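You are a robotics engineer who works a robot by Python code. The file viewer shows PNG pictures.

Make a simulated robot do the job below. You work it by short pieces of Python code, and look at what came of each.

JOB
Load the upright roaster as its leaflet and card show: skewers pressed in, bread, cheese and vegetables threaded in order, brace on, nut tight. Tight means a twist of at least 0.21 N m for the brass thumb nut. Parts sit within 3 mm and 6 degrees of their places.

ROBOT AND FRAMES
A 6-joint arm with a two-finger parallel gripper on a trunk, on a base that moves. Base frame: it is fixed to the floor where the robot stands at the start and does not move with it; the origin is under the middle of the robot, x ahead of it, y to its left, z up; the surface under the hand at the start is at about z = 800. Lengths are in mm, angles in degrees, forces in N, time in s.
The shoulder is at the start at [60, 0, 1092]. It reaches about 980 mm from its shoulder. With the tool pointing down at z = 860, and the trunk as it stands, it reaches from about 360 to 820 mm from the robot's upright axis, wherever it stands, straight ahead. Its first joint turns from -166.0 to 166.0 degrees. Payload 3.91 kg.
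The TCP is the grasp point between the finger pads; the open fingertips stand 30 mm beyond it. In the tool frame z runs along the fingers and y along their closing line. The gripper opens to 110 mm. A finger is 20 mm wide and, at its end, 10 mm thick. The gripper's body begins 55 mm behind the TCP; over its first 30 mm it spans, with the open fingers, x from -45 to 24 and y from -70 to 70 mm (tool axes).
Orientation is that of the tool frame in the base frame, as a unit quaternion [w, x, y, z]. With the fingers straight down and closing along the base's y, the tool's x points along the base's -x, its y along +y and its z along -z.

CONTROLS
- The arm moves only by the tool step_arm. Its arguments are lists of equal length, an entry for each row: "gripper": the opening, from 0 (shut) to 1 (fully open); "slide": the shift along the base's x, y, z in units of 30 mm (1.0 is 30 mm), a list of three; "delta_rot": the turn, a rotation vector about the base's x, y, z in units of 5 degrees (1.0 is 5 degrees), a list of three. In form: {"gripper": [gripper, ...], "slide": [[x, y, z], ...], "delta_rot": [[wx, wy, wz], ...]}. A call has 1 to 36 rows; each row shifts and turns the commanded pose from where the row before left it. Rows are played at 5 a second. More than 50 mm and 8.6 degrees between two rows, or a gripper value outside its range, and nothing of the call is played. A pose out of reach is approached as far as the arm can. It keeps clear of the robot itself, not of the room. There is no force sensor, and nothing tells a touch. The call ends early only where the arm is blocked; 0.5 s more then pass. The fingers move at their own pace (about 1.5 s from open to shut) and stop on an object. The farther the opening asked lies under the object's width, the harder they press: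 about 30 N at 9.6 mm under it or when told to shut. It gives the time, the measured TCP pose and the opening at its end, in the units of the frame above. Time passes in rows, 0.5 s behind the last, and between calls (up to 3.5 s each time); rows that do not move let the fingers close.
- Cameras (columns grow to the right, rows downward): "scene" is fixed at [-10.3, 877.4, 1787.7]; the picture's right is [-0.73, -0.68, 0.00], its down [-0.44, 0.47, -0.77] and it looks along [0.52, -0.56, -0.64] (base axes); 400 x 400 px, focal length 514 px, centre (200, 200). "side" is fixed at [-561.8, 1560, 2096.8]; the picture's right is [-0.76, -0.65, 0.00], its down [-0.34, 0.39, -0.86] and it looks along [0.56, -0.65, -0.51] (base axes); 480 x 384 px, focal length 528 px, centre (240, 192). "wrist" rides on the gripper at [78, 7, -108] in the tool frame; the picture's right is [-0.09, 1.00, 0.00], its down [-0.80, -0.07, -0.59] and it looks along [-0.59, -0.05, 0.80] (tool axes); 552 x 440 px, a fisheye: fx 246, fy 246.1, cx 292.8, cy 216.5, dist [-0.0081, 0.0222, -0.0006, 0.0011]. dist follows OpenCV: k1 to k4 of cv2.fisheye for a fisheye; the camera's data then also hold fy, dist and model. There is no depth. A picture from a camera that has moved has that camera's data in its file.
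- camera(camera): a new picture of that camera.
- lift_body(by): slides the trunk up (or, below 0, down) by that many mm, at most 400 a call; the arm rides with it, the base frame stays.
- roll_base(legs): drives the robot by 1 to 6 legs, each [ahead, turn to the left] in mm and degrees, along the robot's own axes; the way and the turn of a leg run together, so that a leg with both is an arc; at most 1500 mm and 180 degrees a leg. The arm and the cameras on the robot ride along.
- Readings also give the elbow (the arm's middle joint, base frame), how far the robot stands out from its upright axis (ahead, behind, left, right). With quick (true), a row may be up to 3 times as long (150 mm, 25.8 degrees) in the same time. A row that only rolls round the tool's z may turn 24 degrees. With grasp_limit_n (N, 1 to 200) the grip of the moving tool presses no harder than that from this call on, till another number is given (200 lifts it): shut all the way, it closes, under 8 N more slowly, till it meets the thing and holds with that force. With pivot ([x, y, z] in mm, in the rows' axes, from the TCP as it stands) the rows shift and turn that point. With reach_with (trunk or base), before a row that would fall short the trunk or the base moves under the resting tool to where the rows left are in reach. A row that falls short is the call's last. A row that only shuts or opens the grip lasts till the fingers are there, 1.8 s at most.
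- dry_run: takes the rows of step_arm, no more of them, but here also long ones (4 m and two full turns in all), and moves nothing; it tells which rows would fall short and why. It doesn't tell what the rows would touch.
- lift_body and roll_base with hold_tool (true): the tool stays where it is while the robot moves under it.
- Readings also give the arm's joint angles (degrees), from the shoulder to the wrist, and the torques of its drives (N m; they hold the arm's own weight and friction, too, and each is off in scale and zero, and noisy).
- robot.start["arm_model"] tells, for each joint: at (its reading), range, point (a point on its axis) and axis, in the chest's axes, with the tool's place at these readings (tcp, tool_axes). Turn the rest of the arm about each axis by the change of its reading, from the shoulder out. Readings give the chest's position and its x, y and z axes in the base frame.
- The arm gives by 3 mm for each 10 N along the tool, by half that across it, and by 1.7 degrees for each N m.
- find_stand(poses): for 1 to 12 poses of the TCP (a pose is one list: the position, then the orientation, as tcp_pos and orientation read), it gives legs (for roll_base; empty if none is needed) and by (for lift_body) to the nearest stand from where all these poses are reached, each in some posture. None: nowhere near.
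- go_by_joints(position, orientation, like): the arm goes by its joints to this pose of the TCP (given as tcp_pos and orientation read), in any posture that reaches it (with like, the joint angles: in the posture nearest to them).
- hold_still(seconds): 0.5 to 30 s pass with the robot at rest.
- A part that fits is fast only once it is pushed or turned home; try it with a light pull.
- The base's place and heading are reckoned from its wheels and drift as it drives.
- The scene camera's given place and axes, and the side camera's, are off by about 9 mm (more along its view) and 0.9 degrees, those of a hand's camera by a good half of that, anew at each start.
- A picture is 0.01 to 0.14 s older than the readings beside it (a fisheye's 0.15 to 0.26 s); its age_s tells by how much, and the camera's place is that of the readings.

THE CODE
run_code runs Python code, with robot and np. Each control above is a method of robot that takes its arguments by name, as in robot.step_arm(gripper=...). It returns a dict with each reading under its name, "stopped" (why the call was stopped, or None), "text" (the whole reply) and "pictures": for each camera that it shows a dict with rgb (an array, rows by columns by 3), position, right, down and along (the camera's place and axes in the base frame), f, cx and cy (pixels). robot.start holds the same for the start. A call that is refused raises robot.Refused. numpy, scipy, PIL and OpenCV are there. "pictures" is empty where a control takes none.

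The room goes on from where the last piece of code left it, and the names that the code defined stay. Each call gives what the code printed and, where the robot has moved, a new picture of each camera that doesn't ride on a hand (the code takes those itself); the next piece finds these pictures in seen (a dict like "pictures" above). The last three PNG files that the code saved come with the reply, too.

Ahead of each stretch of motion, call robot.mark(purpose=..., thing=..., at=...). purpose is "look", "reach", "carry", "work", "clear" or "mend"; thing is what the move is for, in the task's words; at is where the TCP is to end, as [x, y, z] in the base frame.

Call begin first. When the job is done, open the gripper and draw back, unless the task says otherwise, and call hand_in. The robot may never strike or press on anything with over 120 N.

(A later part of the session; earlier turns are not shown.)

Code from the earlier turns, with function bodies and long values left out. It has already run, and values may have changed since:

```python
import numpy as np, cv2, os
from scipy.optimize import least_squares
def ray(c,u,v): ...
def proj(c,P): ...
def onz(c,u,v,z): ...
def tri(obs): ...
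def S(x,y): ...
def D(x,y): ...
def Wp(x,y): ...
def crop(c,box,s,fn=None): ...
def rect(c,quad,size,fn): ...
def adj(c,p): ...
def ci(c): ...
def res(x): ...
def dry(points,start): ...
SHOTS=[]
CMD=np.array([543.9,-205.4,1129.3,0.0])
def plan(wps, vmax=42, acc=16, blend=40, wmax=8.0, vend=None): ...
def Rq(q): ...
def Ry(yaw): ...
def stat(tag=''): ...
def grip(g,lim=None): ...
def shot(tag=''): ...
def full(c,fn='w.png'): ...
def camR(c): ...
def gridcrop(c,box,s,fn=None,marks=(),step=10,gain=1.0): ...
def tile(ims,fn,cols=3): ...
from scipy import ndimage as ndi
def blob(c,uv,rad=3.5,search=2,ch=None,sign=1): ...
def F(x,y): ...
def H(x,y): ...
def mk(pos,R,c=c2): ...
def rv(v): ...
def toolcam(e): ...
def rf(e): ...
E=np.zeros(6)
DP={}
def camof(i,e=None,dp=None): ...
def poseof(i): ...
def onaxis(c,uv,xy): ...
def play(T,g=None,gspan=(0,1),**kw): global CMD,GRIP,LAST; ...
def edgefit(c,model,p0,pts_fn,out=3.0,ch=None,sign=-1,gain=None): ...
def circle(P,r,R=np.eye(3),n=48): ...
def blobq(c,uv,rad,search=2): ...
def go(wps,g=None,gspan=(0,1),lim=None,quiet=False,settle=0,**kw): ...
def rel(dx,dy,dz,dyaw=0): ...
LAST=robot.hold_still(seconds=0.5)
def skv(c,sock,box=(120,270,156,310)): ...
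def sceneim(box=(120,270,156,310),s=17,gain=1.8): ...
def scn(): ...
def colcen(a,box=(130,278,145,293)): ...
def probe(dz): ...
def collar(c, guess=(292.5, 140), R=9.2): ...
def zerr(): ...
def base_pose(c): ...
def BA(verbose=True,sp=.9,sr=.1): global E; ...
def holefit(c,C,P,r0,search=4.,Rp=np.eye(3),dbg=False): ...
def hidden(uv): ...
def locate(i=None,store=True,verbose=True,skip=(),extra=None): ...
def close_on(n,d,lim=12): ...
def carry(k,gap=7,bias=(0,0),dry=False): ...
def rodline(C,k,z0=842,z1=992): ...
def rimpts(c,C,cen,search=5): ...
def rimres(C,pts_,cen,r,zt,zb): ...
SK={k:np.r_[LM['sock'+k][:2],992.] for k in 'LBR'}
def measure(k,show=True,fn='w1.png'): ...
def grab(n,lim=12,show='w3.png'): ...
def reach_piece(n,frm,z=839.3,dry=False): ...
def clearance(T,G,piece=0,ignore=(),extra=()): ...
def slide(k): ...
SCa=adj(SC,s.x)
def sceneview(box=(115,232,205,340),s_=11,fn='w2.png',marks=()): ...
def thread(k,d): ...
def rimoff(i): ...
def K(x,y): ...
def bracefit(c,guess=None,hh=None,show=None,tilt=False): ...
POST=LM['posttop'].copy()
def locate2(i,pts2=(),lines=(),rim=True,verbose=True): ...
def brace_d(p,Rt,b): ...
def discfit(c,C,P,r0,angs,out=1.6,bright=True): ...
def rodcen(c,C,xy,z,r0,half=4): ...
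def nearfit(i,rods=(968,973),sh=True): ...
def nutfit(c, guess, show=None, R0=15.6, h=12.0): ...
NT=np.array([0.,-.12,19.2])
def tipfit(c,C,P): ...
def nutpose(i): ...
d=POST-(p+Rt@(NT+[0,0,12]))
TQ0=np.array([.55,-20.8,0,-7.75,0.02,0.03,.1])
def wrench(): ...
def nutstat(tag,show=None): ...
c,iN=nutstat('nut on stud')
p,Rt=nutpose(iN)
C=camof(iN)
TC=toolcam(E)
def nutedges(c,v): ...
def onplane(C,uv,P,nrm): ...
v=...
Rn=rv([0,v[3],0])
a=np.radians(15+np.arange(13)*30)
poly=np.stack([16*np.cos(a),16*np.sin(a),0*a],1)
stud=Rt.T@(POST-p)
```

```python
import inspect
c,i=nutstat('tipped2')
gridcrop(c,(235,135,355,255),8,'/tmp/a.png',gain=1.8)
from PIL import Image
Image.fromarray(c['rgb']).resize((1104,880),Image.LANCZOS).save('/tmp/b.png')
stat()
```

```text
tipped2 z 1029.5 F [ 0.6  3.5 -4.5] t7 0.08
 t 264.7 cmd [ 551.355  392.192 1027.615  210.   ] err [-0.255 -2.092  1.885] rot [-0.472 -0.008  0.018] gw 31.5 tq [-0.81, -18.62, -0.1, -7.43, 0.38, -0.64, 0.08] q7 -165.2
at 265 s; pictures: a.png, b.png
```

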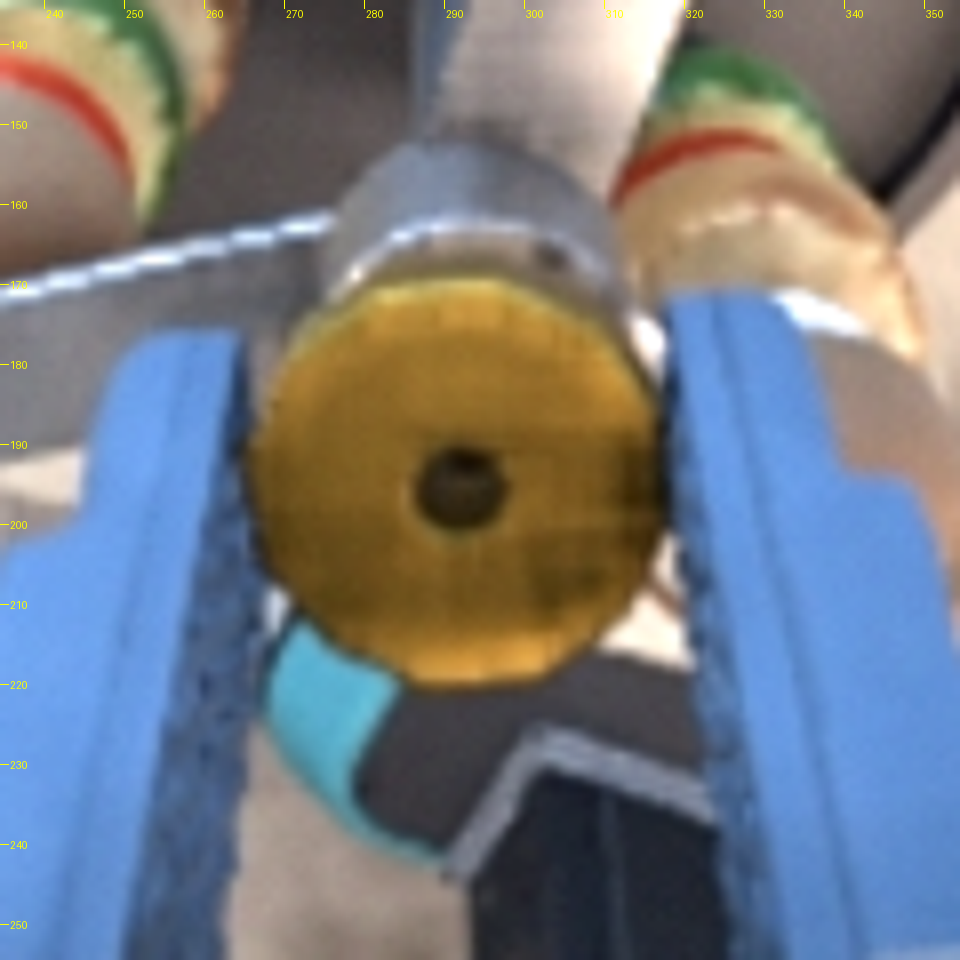

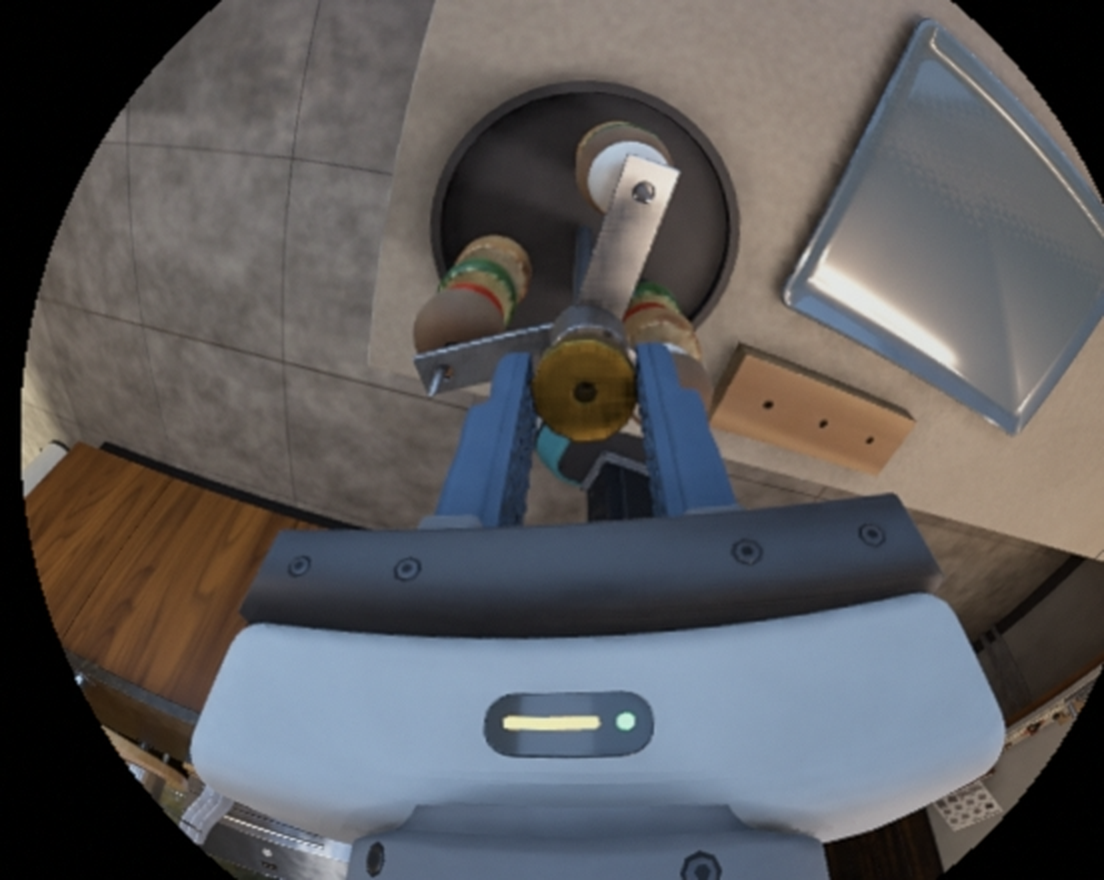

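```python
n=len(SHOTS)
for i in range(n-9,n):
    c=SHOTS[i]; print(i,c['tag'],c['cmd'].round(2),(c['tcp']-c['cmd'][:3]).round(2),c['gw'])
ims=[gridcrop(SHOTS[i],(255,140,330,230),5,None,gain=1.8) for i in range(n-7,n-1)]
W=Image.new('RGB',(375*3,450*2))
for k,im in enumerate(ims): W.paste(im,(375*(k%3),450*(k//3)))
W.save('/tmp/a.png')
```

```text
97 brace seated [ 550.59  390.11 1002.5     6.9 ] [-0.19 -1.71  3.4 ] 26.7
98 brace released [ 550.59  390.11 1005.5     6.9 ] [ 0.71 -1.51  0.2 ] 43.7
99 at nut [512.96 -23.59 833.   160.  ] [-0.26 -3.01  0.4 ] 43.7
100 at nut2 [512.18 -20.01 832.3  143.8 ] [-0.48 -0.79  1.9 ] 43.7
101 nut held [511.71 -21.45 832.3  143.8 ] [-0.31 -0.35 -0.7 ] 31.3
102 nut over stud [ 551.71  389.82 1041.63  210.  ] [-0.31 -2.92  2.47] 31.3
103 nut near stud [ 551.06  392.79 1036.12  210.  ] [-0.16 -3.79  1.38] 31.3
104 nut on stud [ 551.36  392.19 1027.62  210.  ] [-0.26 -2.09  1.88] 31.5
105 tipped2 [ 551.36  392.19 1027.62  210.  ] [-0.26 -2.09  1.88] 31.5
at 265 s; pictures: a.png
```

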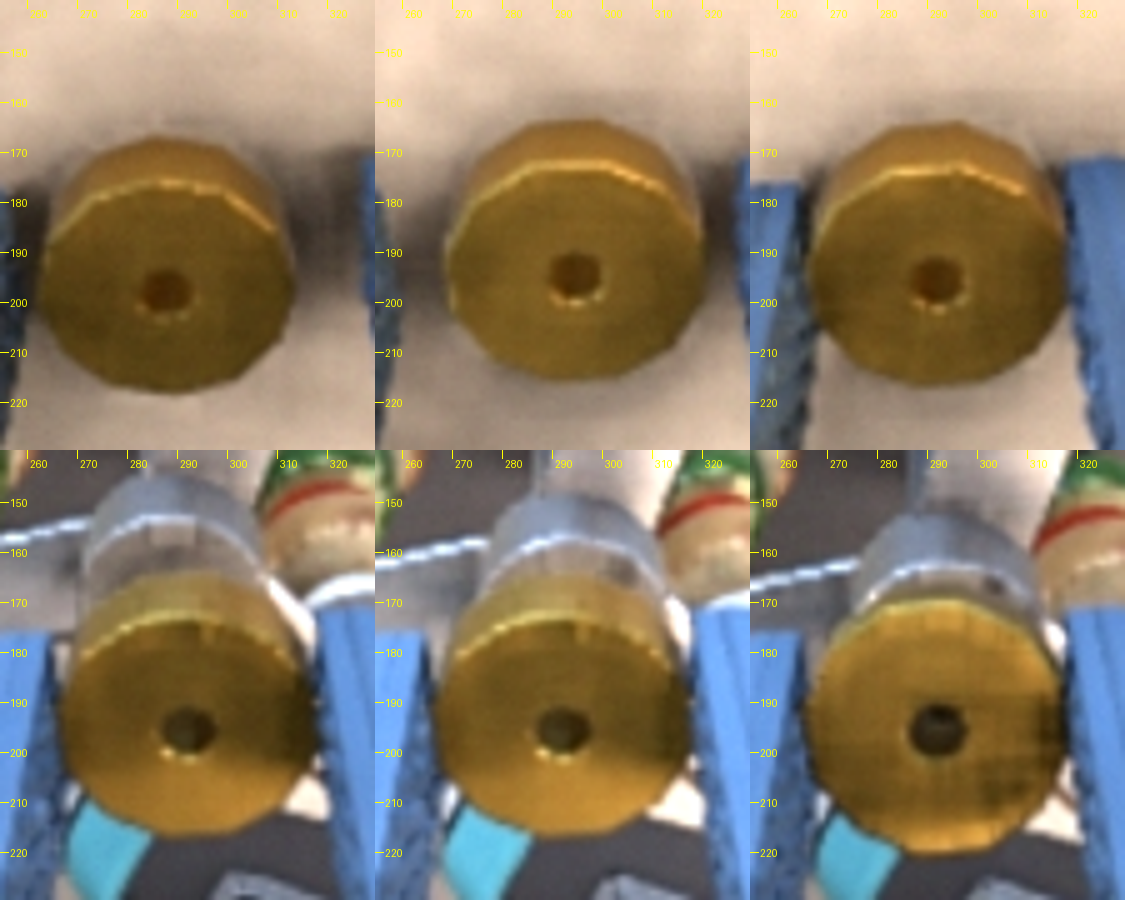

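```python
def tdir(dx,dy):
    v=Ry(CMD[3])@np.array([dx,dy,0.]); return v[0],v[1]
d=tdir(-2.0,0.6); print(d)
tg=rel(d[0],d[1],0)
robot.mark(purpose='mend',thing='brass thumb nut',at=tg[:3].round(1).tolist())
go([tg],vmax=1.2,acc=1.2,settle=2)
c,i=nutstat('shifted')
p,Rt=nutpose(i); print('stud in tool',(Rt.T@(np.array(POST)-p)).round(2))
ims=[gridcrop(SHOTS[k],(255,140,330,230),7,None,gain=1.8) for k in (i-1,i)]
W=Image.new('RGB',(525*2,630))
for k,im in enumerate(ims): W.paste(im,(525*k,0))
W.save('/tmp/a.png')
```

```text
(np.float64(-1.4320508075688774), np.float64(-1.5196152422706637))
n=5 t 265.8 cmd [ 549.923  390.672 1027.615  210.   ] err [ 1.177 -0.972  1.385] rot [-0.051 -0.251  0.018] gw 31.5 tq [0.3, -20.47, 0.14, -6.6, 0.05, 0.49, 0.12] q7 -165.3
shifted z 1029.0 F [-1.6 -1.3 -0.6] t7 0.12
loc2 dp [ 0.21 -0.86  0.45  0.02 -0.02  0.04] pose-cmd [ 1.79 -0.75  1.86] lm [ 0.4 -0.4 -0.  -0.7 -0.2 -0.6] near [-4.6  8.2  0.5 -0.1] rim 52 0.16
stud in tool [-0.05 -0.07 26.55]
at 266 s; pictures: scene, side, a.png
```

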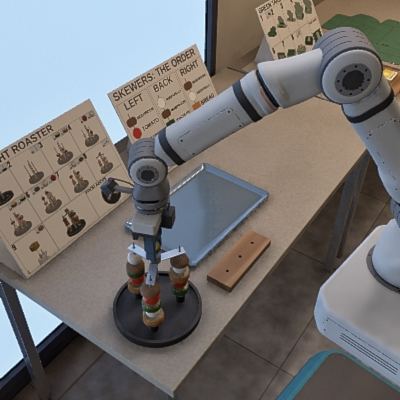

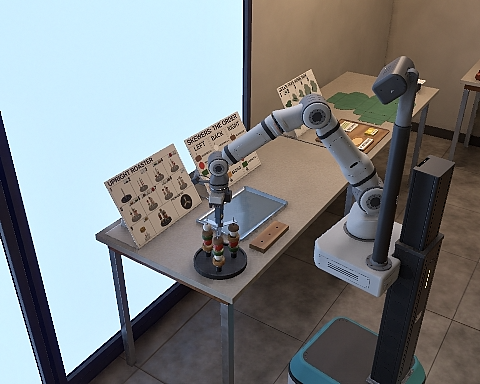

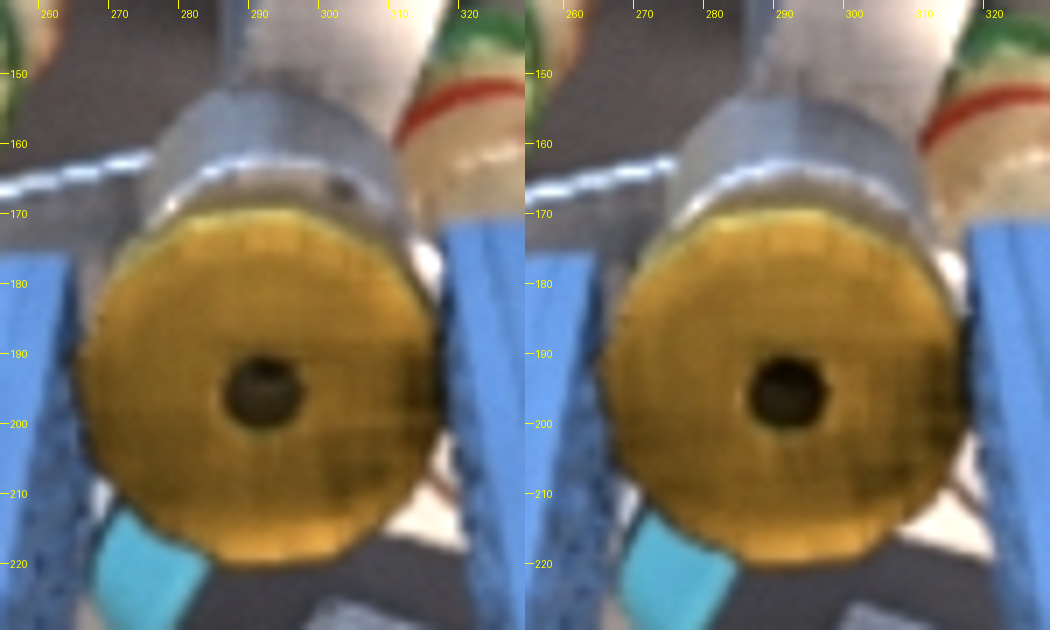

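```python
print(POST,SK)
for k in range(102,len(SHOTS)):
    p,Rt=nutpose(k); print(k,SHOTS[k]['tag'],'p',p.round(2),'stud in tool',(Rt.T@(np.array(POST)-p)).round(2))
ims=[]
for k in (98,):
    C=camof(k); uv=proj(C,np.array(POST)); print(uv)
    gridcrop(SHOTS[k],(uv[0]-40,uv[1]-50,uv[0]+40,uv[1]+30),12,'/tmp/a.png',gain=1.3,marks=[uv])
print([ (k,SHOTS[k]['tag']) for k in range(len(SHOTS))])
```

```text
[ 551.722  389.996 1002.925] {'L': array([516.868, 436.345, 992.   ]), 'B': array([609.083, 397.087, 992.   ]), 'R': array([529.197, 336.522, 992.   ])}
loc2 dp [ 0.72 -0.06 -0.66 -0.08 -0.01  0.05] pose-cmd [ 0.72 -2.86  2.51] lm [ 0.3  0.  -0.3 -0.4 -0.2 -0.4] near [ 0.1 -0.1 -0.6 -0.3] rim 51 0.18
102 nut over stud p [ 552.43  386.96 1044.14] stud in tool [ 0.93 -3.04 41.21]
loc2 dp [ 0.66  0.68  0.37 -0.13 -0.01  0.04] pose-cmd [ 0.42 -2.27  2.11] lm [ 0.5  0.3 -0.  -0.1 -0.1 -0.4] near [-5.5 10.9 -0.2 -0.5] rim 36 0.21
103 nut near stud p [ 551.48  390.52 1038.22] stud in tool [-0.05  0.55 35.3 ]
loc2 dp [ 0.94  0.43  2.    0.06 -0.06  0.07] pose-cmd [ 0.78 -1.17  4.29] lm [-0.  -0.6 -0.4 -1.2 -0.3 -1.4] near [-3.3  3.1  0.3 -0.4] rim 54 0.17
104 nut on stud p [ 552.13  391.02 1031.91] stud in tool [-0.81  0.57 28.98]
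loc2 dp [ 0.93  0.43  1.93  0.06 -0.07  0.06] pose-cmd [ 0.77 -1.17  4.22] lm [-0.  -0.5 -0.3 -1.1 -0.3 -1.4] near [-3.3  3.4  0.3 -0.3] rim 53 0.18
105 tipped2 p [ 552.12  391.03 1031.83] stud in tool [-0.81  0.58 28.91]
loc2 dp [ 0.21 -0.86  0.45  0.02 -0.02  0.04] pose-cmd [ 1.79 -0.75  1.86] lm [ 0.4 -0.4 -0.  -0.7 -0.2 -0.6] near [-4.6  8.2  0.5 -0.1] rim 52 0.16
106 shifted p [ 551.71  389.93 1029.47] stud in tool [-0.05 -0.07 26.55]
[295.962 212.065]
[(0, 'afterroll'), (1, 'way1'), (2, 'above sk3'), (3, 'above sk3 rest'), (4, 'at sk3'), (5, 'at sk3 rest'), (6, 'sk3 gripped'), (7, 'sk3 over B'), (8, 'sk3 near B'), (9, 'sk3 near B rest'), (10, 'sk3 mouth B'), (11, 'sk3 mouth B2'), (12, 'sk3 mouth B3'), (13, 'sk3 mouth B3 rest'), (14, 'B half'), (15, 'B press'), (16, 'B press2'), (17, 'B pull'), (18, 'B press3'), (19, 'B pull2'), (20, 'at sk2'), (21, 'sk2 over L'), (22, 'L press'), (23, 'at sk1'), (24, 'sk1 over R'), (25, 'sk1 mouth R'), (26, 'R press'), (27, 'at bread1'), (28, 'bread1 held'), (29, 'bread1 over L'), (30, 'bread1 over L'), (31, 'bread1 released'), (32, 'at bread2'), (33, 'bread2 held'), (34, 'bread2 over B'), (35, 'bread2 entered'), (36, 'at cour1'), (37, 'cour1 held'), (38, 'cour1 over R'), (39, 'cour1 entered'), (40, 'at moz3'), (41, 'moz3 held'), (42, 'moz3 over L'), (43, 'moz3 entered'), (44, 'at tom3'), (45, 'tom3 held'), (46, 'tom3 over B'), (47, 'tom3 entered'), (48, 'at tom2'), (49, 'tom2 held'), (50, 'tom2 over R'), (51, 'tom2 entered'), (52, 'at cour3'), (53, 'cour3 held'), (54, 'cour3 over L'), (55, 'cour3 entered'), (56, 'at cour2'), (57, 'cour2 held'), (58, 'cour2 over B'), (59, 'cour2 entered'), (60, 'at bread3'), (61, 'bread3 held'), (62, 'bread3 over R'), (63, 'bread3 entered'), (64, 'at tom1'), (65, 'tom1 held'), (66, 'tom1 over L'),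 (67, 'tom1 over L'), (68, 'tom1 entered'), (69, 'at mush3'), (70, 'mush3 held'), (71, 'mush3 over B'), (72, 'mush3 entered'), (73, 'at moz2'), (74, 'moz2 held'), (75, 'moz2 over R'), (76, 'moz2 entered'), (77, 'at mush2'), (78, 'mush2 held'), (79, 'mush2 over L'), (80, 'mush2 over L'), (81, 'mush2 entered'), (82, 'at moz1'), (83, 'moz1 held'), (84, 'moz1 over B'), (85, 'moz1 entered'), (86, 'at mush1'), (87, 'mush1 held'), (88, 'mush1 over R'), (89, 'mush1 entered'), (90, 'at brace'), (91, 'brace held'), (92, 'brace over post'), (93, 'brace near post'), (94, 'brace near post2'), (95, 'brace entered'), (96, 'brace tips'), (97, 'brace seated'), (98, 'brace released'), (99, 'at nut'), (100, 'at nut2'), (101, 'nut held'), (102, 'nut over stud'), (103, 'nut near stud'), (104, 'nut on stud'), (105, 'tipped2'), (106, 'shifted')]
at 266 s; pictures: a.png
```

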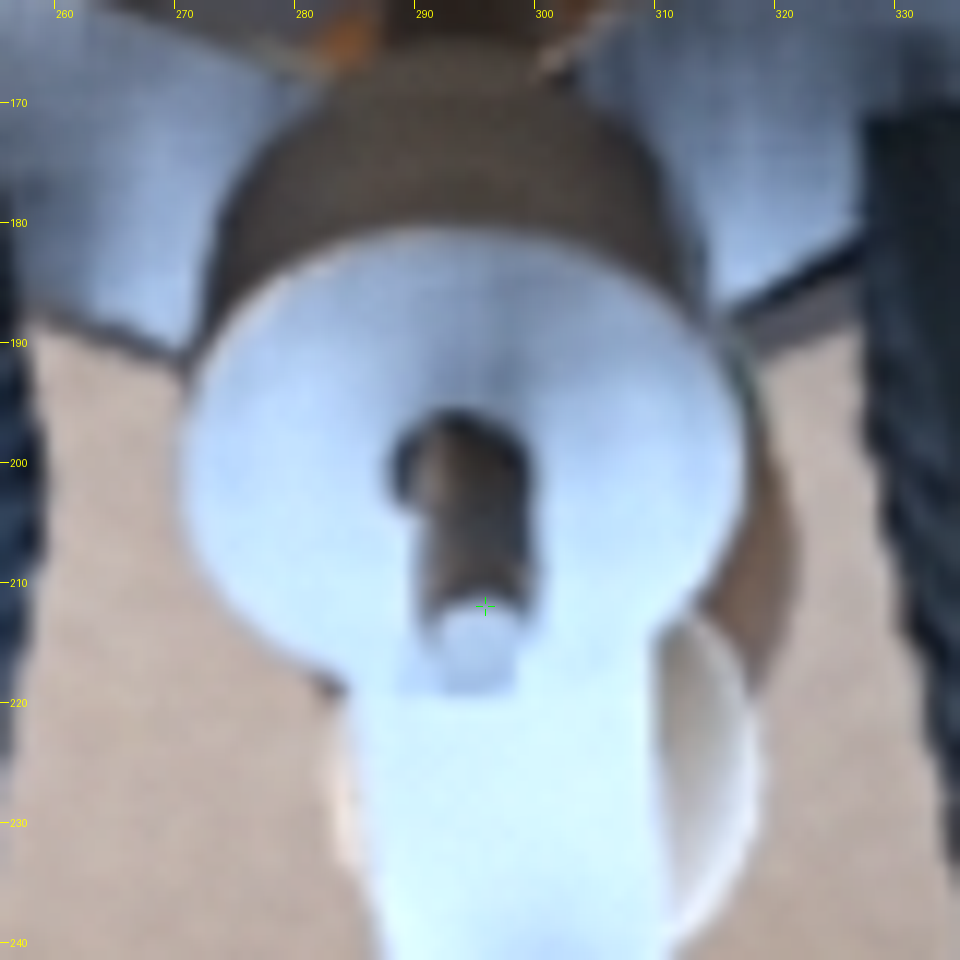

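```python
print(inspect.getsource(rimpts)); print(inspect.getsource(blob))
def nutpose2(i,keys='B'):
    c=SHOTS[i]; locate(i,verbose=False); C=camof(i)
    locate2(i,verbose=False); C=camof(i)
    return locate2(i,pts2=[(SK[k],tipfit(c,C,SK[k])) for k in keys])
for k in range(102,len(SHOTS)):
    p,Rt=nutpose2(k); print(k,SHOTS[k]['tag'],'p',p.round(2),'stud in tool',(Rt.T@(np.array(POST)-p)).round(2))
i=106; C=camof(i)
mk=[proj(C,SK[k]) for k in 'LBR']+[proj(C,circle(np.r_[POST[:2],z],14)) for z in (990,970)]
gridcrop(SHOTS[i],(195,65,365,235),6,'/tmp/a.png',gain=1.4,marks=mk)
p,Rt=nutpose2(98,'LR'); C=camof(98)
mk=[proj(C,SK[k]) for k in 'LBR']+[proj(C,circle(np.r_[POST[:2],z],14)) for z in (990,970)]+[proj(C,POST)]
gridcrop(SHOTS[98],(195,105,395,275),5,'/tmp/b.png',gain=1.2,marks=mk)
```

```text
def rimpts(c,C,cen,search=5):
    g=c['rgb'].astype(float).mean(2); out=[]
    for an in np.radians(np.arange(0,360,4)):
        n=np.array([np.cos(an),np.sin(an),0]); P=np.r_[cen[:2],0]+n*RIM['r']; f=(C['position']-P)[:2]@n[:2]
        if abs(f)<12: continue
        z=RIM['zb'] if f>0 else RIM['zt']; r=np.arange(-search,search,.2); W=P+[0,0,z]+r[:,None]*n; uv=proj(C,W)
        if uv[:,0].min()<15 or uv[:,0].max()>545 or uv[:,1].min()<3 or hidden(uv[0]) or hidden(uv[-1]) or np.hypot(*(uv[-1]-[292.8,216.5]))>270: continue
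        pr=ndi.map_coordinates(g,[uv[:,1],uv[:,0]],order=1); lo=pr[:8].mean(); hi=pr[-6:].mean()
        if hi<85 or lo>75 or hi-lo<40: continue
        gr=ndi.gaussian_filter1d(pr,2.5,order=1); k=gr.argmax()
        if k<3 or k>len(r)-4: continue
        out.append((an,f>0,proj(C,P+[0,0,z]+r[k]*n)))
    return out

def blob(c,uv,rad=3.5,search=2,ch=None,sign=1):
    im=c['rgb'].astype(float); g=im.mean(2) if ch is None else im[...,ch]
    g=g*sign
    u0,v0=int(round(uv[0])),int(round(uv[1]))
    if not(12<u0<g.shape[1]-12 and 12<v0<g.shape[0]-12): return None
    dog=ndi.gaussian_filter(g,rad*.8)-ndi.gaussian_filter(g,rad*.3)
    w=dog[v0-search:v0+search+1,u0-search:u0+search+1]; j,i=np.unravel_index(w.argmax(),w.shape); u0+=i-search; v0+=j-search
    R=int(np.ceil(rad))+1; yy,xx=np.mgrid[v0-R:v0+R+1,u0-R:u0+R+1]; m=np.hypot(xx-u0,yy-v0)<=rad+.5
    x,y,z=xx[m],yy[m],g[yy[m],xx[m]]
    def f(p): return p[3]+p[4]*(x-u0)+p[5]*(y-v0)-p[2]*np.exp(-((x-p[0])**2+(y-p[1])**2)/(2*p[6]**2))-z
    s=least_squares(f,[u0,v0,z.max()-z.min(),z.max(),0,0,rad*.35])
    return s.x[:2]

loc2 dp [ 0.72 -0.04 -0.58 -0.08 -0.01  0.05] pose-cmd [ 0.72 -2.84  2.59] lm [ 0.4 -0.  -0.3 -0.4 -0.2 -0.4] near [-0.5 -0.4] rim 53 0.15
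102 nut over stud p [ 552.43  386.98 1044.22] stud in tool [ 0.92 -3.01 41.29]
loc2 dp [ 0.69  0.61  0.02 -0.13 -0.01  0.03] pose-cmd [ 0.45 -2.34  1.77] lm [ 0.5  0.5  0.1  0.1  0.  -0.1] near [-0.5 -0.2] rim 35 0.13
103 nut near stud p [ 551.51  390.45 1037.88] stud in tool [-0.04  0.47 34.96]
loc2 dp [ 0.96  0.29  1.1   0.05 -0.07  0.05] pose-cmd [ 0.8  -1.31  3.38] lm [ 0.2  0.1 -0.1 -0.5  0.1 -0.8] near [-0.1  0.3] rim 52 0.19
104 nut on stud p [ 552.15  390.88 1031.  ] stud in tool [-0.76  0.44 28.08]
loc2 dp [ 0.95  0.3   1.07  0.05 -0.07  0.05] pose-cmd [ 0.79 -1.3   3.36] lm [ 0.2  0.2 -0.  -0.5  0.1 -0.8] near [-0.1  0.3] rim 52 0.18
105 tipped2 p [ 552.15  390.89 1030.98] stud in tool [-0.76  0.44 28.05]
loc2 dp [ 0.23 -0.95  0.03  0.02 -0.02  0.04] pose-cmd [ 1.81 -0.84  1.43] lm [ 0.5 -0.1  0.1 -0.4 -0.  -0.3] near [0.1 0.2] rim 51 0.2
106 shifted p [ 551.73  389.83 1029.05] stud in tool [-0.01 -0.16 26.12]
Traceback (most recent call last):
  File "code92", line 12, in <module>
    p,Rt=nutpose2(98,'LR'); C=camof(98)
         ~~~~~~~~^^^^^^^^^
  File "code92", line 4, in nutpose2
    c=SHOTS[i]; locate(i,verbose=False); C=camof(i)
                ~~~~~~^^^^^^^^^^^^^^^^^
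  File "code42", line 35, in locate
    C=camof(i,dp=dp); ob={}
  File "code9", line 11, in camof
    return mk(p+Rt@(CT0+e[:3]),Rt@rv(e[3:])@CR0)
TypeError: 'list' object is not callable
at 266 s; pictures: a.png
```

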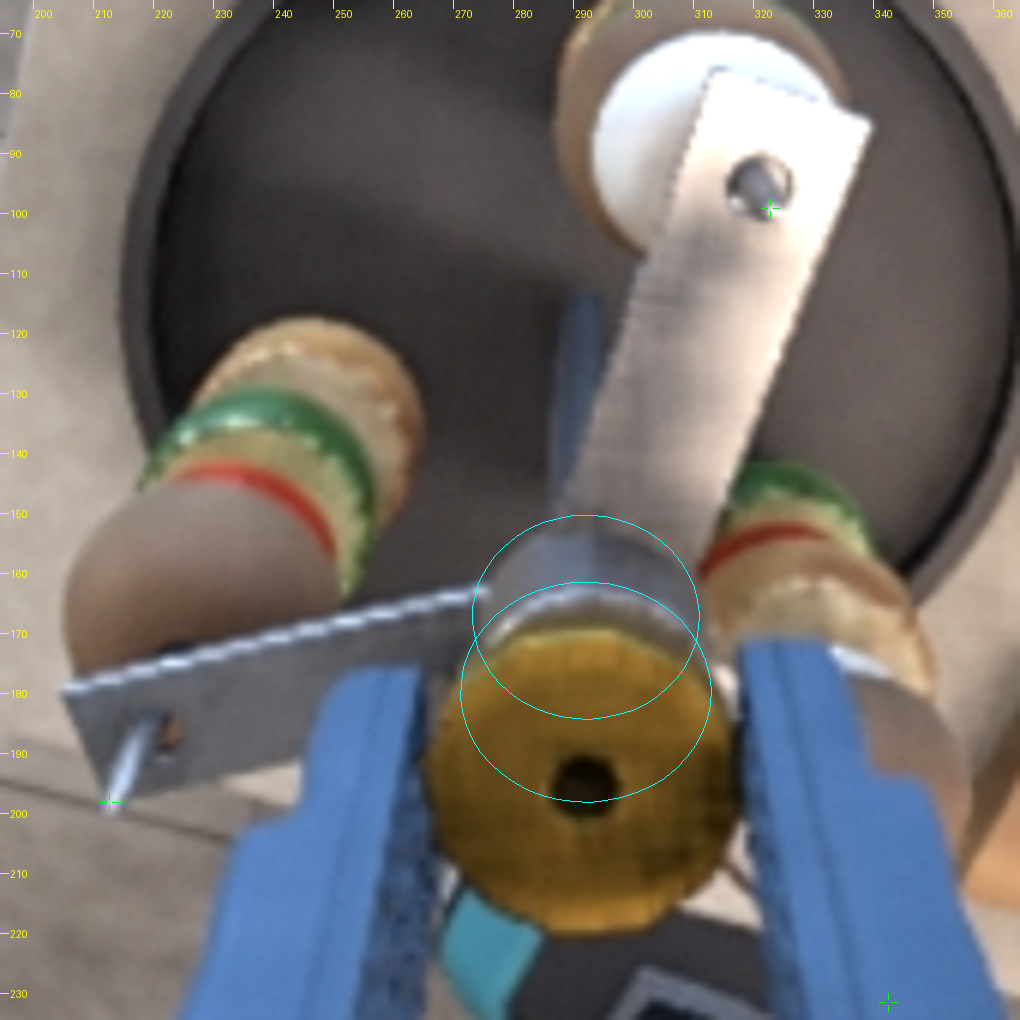

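```python
import linecache,re
_c=SHOTS[106]
def mk(pos,R,c=dict(f=_c['f'],fy=_c['fy'],cx=_c['cx'],cy=_c['cy'],dist=_c['dist'])): return dict(position=pos,right=R[:,0],down=R[:,1],along=R[:,2],f=c['f'],fy=c['fy'],cx=c['cx'],cy=c['cy'],dist=c['dist'],model='fisheye')
print([ (k,_c[k]) for k in ('f','fy','cx','cy','dist')])
print(np.round(proj(camof(106),SK['B']),2))
locate(98); p,Rt=locate2(98); C=camof(98)
MK=[proj(C,SK[k]) for k in 'LBR']+[proj(C,circle(np.r_[POST[:2],z],14)) for z in (990,970)]+[proj(C,POST)]
gridcrop(SHOTS[98],(195,105,395,275),5,'/tmp/b.png',gain=1.2,marks=MK)
print(p, Rt.T@(POST-p))
for z in (1001,1003,1005,1007): print(z,onz(C,295,215.3,z))
for z in (988,990,992): print(z,onz(C,294,200.3,z), np.linalg.norm(onz(C,270.3,200,z)-onz(C,317.3,200,z)))
```

```text
[('f', 246.0), ('fy', 246.1), ('cx', 292.8), ('cy', 216.5), ('dist', array([-0.008,  0.022, -0.001,  0.001]))]
[322.98  99.3 ]
loc 98 brace released n 3 rms 0.06 dp [-0.3   0.29 -0.34  0.02  0.   -0.  ] pose [ 551.2   388.35 1005.76] -cmd [ 0.61 -1.75  0.26] rot [ 0.04  0.03 -0.02]
loc2 dp [-0.35  0.15 -0.34  0.02 -0.    0.  ] pose-cmd [ 0.56 -1.9   0.26] lm [ 0.1 -0.2  0.3  0.1  0.2  0. ] near [] rim 36 0.19
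[ 551.151  388.21  1005.756] [-0.782  1.703  2.831]
1001 [ 554.758  389.756 1001.   ]
1003 [ 553.286  389.682 1003.   ]
1005 [ 551.814  389.608 1005.   ]
1007 [ 550.342  389.534 1007.   ]
988 [553.156 389.231 988.   ] 28.31158688336619
990 [551.864 389.173 990.   ] 27.85581874756629
992 [550.572 389.115 992.   ] 27.400050611766385
at 266 s; pictures: b.png
```

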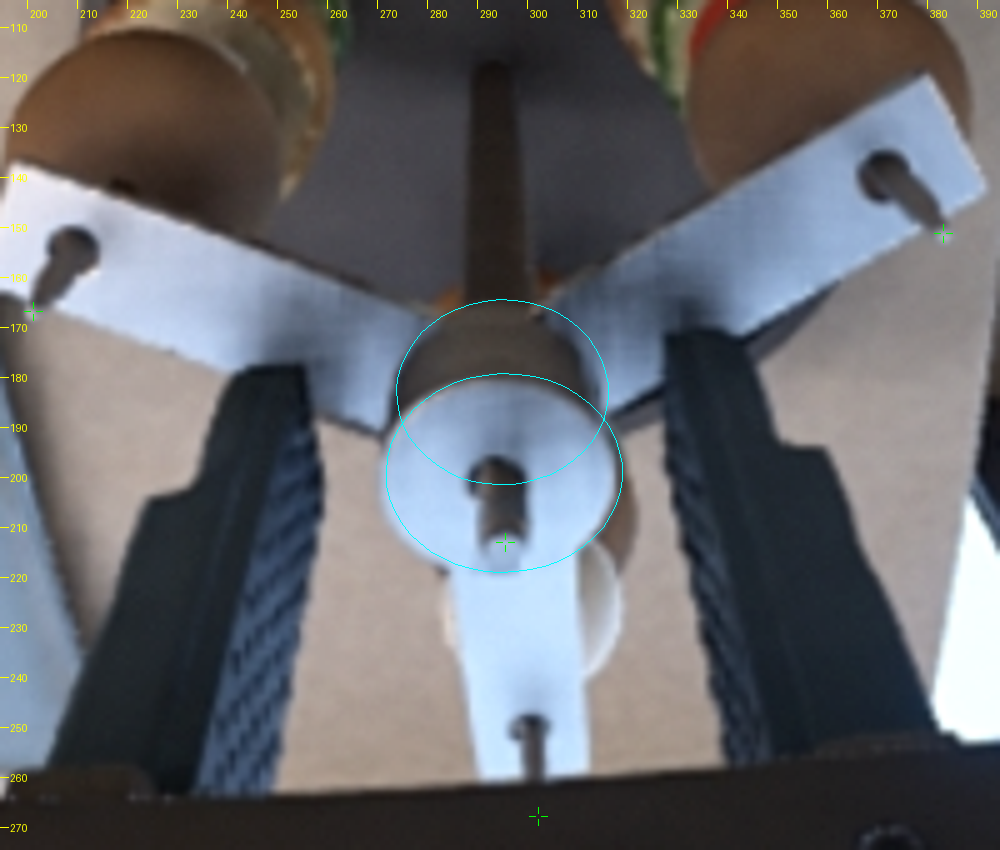

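```python
POST[2]=1005.2
robot.mark(purpose='mend',thing='brass thumb nut',at=CMD[:3].round(1).tolist())
grip(38)
c,i=nutstat('eased')
p,Rt=nutpose2(i); print('p',p.round(2),'stud in tool',(Rt.T@(np.array(POST)-p)).round(2))
ims=[gridcrop(SHOTS[k],(255,140,330,230),7,None,gain=1.8) for k in (i-1,i)]
W=Image.new('RGB',(525*2,630))
for k,im in enumerate(ims): W.paste(im,(525*k,0))
W.save('/tmp/a.png')
```

```text
grip t 266.6 cmd [ 549.923  390.672 1027.615  210.   ] err [ 0.077 -0.272  1.085] rot [-0.051 -0.251  0.018] gw 38.3 tq [0.85, -20.02, -0.36, -7.66, 0.11, 0.09, 0.06] q7 -165.2
eased z 1028.7 F [-0.2  0.  -0.8] t7 0.06
loc2 dp [ 0.54 -0.38 -0.58  0.03 -0.03  0.04] pose-cmd [ 0.1  -0.79  1.29] lm [ 0.3 -0.2 -0.1 -0.2  0.1 -0.7] near [0.  0.2] rim 49 0.18
p [ 550.03  389.88 1028.9 ] stud in tool [ 1.44  0.72 23.71]
at 267 s; pictures: scene, side, a.png
```

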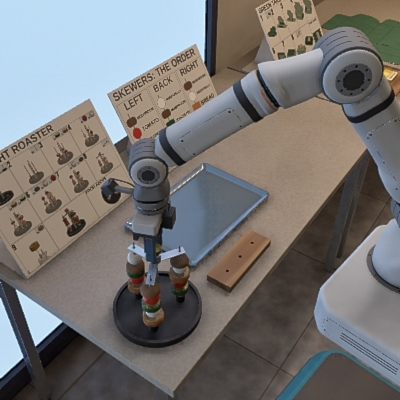

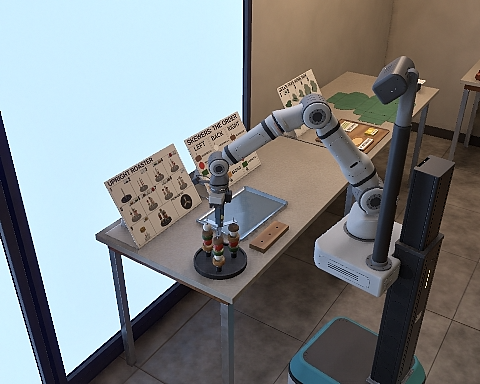

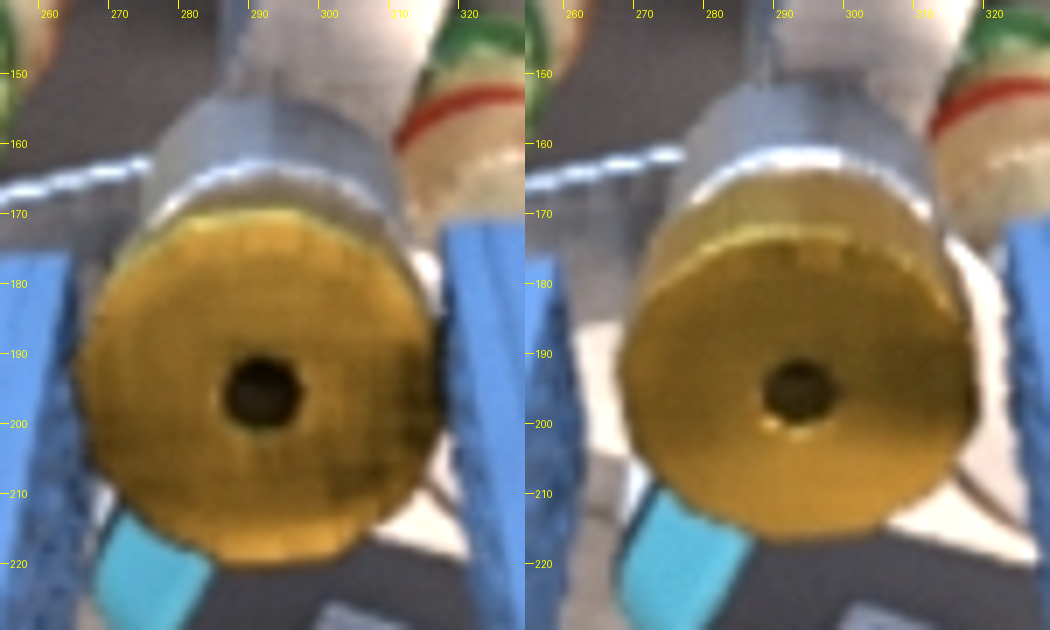

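```python
i=len(SHOTS)-1; c=SHOTS[i]; p,Rt=poseof(i); C=camof(i)
for z in (15,16,17,18,19,20):
    v=nutfit(c,[ (19.2-z)*0.61+0.2,1.0,z],show='/tmp/a.png' if z==17 else None)
    print(z,'world',(p+Rt@np.r_[v[:2],z]).round(2))
v=nutfit(SHOTS[103],[0,0,19.2]); v=nutfit(SHOTS[101],[0,0,19.2])
```

```text
nut [ 1.69  1.11  0.93 14.35 16.09] med 0.26 78 hole (array([ 2.92,  1.1 , 15.  ]), np.float64(3.1))
15 world [ 552.1   389.78 1013.91]
  nut [ 1.13  1.03  1.23 14.46 16.14] med 0.27 78 hole (array([ 2.3 ,  1.05, 16.  ]), np.float64(3.12))
16 world [ 551.58  389.56 1012.91]
  nut [ 0.24  0.97  1.58 14.42 17.17] med 0.27 78 hole (array([ 1.68,  1.  , 17.  ]), np.float64(3.15))
17 world [ 550.78  389.17 1011.9 ]
  nut [-0.19  0.94  1.92 14.65 16.6 ] med 0.29 78 hole (array([ 1.06,  0.95, 18.  ]), np.float64(3.17))
18 world [ 550.39  388.99 1010.9 ]
  nut [-1.93  0.91 -3.44 14.38 20.22] med 0.23 78 hole (array([ 0.44,  0.9 , 19.  ]), np.float64(3.2))
19 world [ 548.88  388.15 1009.9 ]
  nut [-1.42  0.84  1.54 14.9  16.75] med 0.26 77 hole (array([-0.18,  0.85, 20.  ]), np.float64(3.23))
20 world [ 549.28  388.46 1008.9 ]
  nut [-0.12 -0.28 -1.66 15.47 11.74] med 0.28 68 hole (array([ 0.31, -0.06, 19.2 ]), np.float64(3.17))
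  nut [ 0.14 -0.25 -0.25 15.61 11.79] med 0.08 78 hole (array([ 0.43, -0.26, 19.2 ]), np.float64(2.97))
at 267 s; pictures: a.png
```

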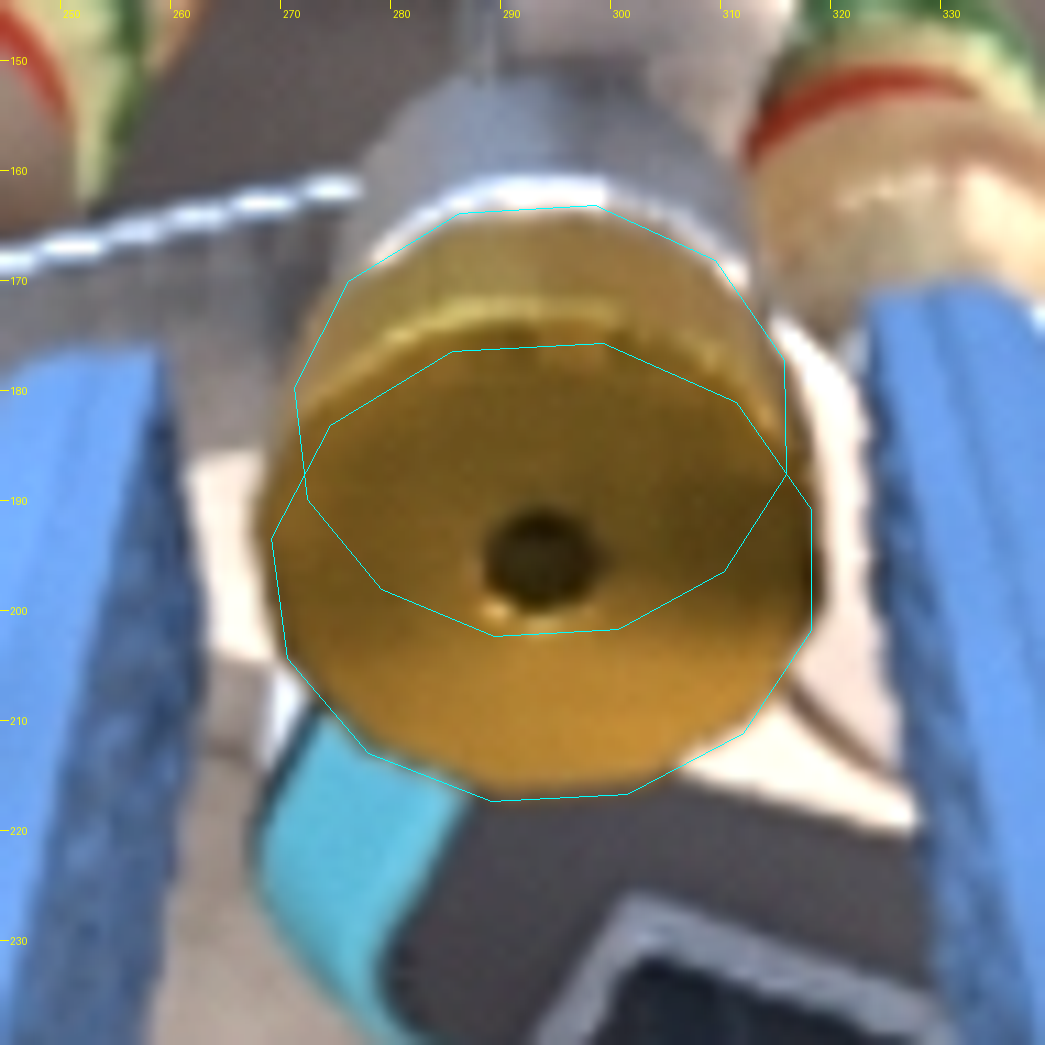

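```python
def rollrows(dyaw,dz0=0.,dz1=0.,wmax=22.):
    # smooth roll; the slides go in the slow first and last rows
    a=abs(dyaw); ramp=[4.,8.4,14.,19.]
    for n in range(1,60):
        v=np.array([min(wmax,*( [ramp[k]] if k<4 else []),*([ramp[n-1-k]] if n-1-k<4 else []),99) for k in range(n)])
        if v.sum()>=a: break
    v=v*a/v.sum(); dz=np.zeros(n); m=min(2,n); dz[:m]+=dz0/m; dz[-m:]+=dz1/m
    T=np.tile(CMD,(n,1)); T[:,2]+=np.cumsum(dz); T[:,3]+=np.sign(dyaw)*np.cumsum(v); return T
def nutz(i,verbose=True):
    # nut's top from the ray through its hole and the stud's axis
    c=SHOTS[i]; p,Rt=poseof(i); s=Rt.T@(np.array(POST)-p); TC=toolcam(E); best=None
    g=c['rgb'].astype(float).mean(2); sm=ndi.gaussian_filter(g,2.5)[180:215,278:305]; j,k=np.unravel_index(sm.argmin(),sm.shape)
    q=onz(TC,278+k,180+j,18.); hf=holefit(c,TC,np.r_[q[:2],18.],3.1,search=3); q=hf[1] if hf is not None else q
    z=18+(q[0]-s[0])/0.617
    if verbose: print('hole at z18',np.round(q[:2],2),'stud',s[:2].round(2),'nut top tool %.2f world %.2f'%(z,p[2]-z),'p',p.round(2))
    return p[2]-z
nutz(len(SHOTS)-1)
tg=np.array([551.4,391.0,1027.9,210.])
robot.mark(purpose='reach',thing='brass thumb nut',at=tg[:3].tolist())
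T=np.vstack([(CMD+tg)/2,tg,tg]); play(T,[38,38,0],grasp_limit_n=12); stat('closed'); print(wrench().round(1))
robot.mark(purpose='work',thing='brass thumb nut',at=[551.4,391.0,1026.6])
T=rollrows(-150,-1.3,0); T=np.vstack([T,T[-1:]]); play(T); stat('turn1')
c,i=nutstat('turn1a'); locate(i); locate2(i); nutz(i)
gridcrop(c,(195,65,395,265),5,'/tmp/a.png',gain=1.4,marks=[proj(camof(i),SK[k]) for k in 'LBR'])
```

```text
hole at z18 [1.06 0.95] stud [1.44 0.72] nut top tool 17.37 world 1011.53 p [ 550.03  389.88 1028.9 ]
closed t 268.0 cmd [ 551.4  391.  1027.9  210. ] err [ 0.5 -0.6  0.3] rot [-0.081 -0.14   0.018] gw 31.6 tq [0.67, -20.63, 0.16, -7.06, 0.06, -0.18, 0.07] q7 -165.4
[ 0.4  0.5 -1.7]
turn1 t 270.6 cmd [ 551.4  391.  1026.6   60. ] err [-1.8 -1.9  0.9] rot [-0.157  0.042  0.158] gw 31.5 tq [-1.19, -18.59, -0.21, -6.88, 0.46, -0.11, 0.12] q7 -15.6
turn1a z 1027.5 F [-1.4  2.3 -3.8] t7 0.12
no landmarks
loc2 dp [ 0.42  0.19 -0.37  0.   -0.01 -0.  ] pose-cmd [-0.74 -1.77  1.38] lm [] near [] rim 55 0.12
hole at z18 [-1.2  -0.31] stud [-1.27 -0.51] nut top tool 18.12 world 1009.86 p [ 550.66  389.23 1027.98]
at 271 s; pictures: scene, side, a.png
```

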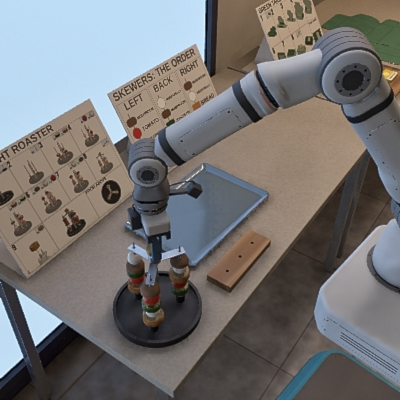

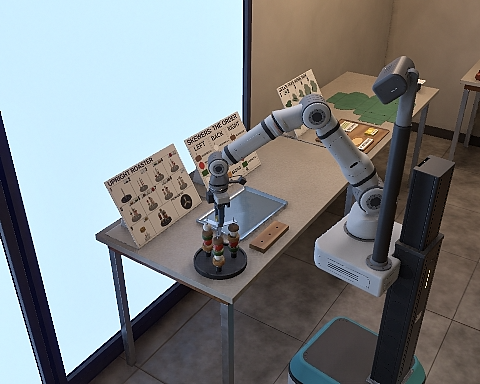

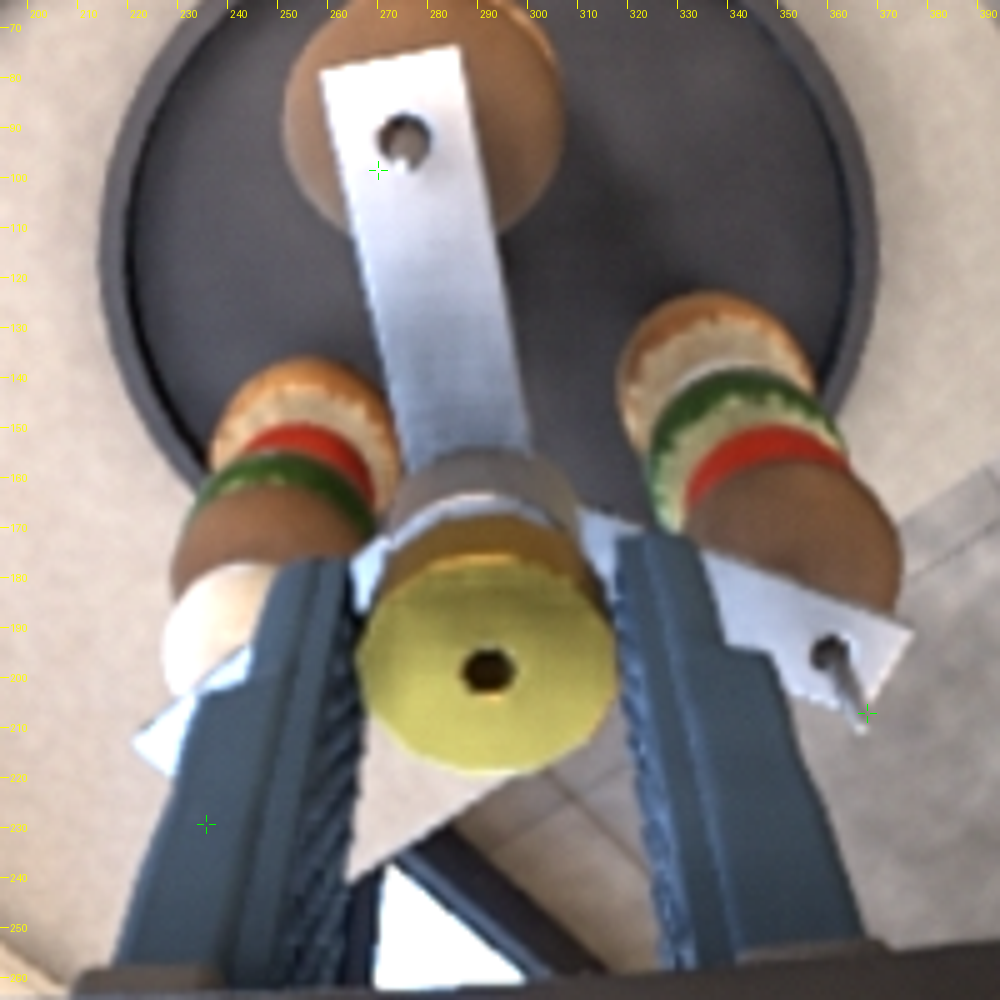

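```python
c,i=nutstat('turn1b'); DP[i]=np.zeros(6); locate2(i); nutz(i); print(c['age_s'] if 'age_s' in c else None)
gridcrop(c,(195,65,395,265),5,'/tmp/a.png',gain=1.4,marks=[proj(camof(i),SK[k]) for k in 'LBR'])
Image.fromarray(c['rgb']).resize((1104,880),Image.LANCZOS).save('/tmp/b.png')
sceneview(fn='/tmp/c.png',marks=[proj(SCa,SK[k]) for k in 'LBR']+[proj(SCa,POST)])
```

```text
turn1b z 1027.5 F [-1.4  2.3 -3.8] t7 0.12
loc2 dp [ 0.4   0.21 -0.38  0.   -0.01 -0.  ] pose-cmd [-0.76 -1.76  1.36] lm [] near [] rim 60 0.11
hole at z18 [-1.2  -0.31] stud [-1.26 -0.53] nut top tool 18.11 world 1009.85 p [ 550.64  389.24 1027.96]
0.224
at 271 s; pictures: a.png, b.png, c.png
```

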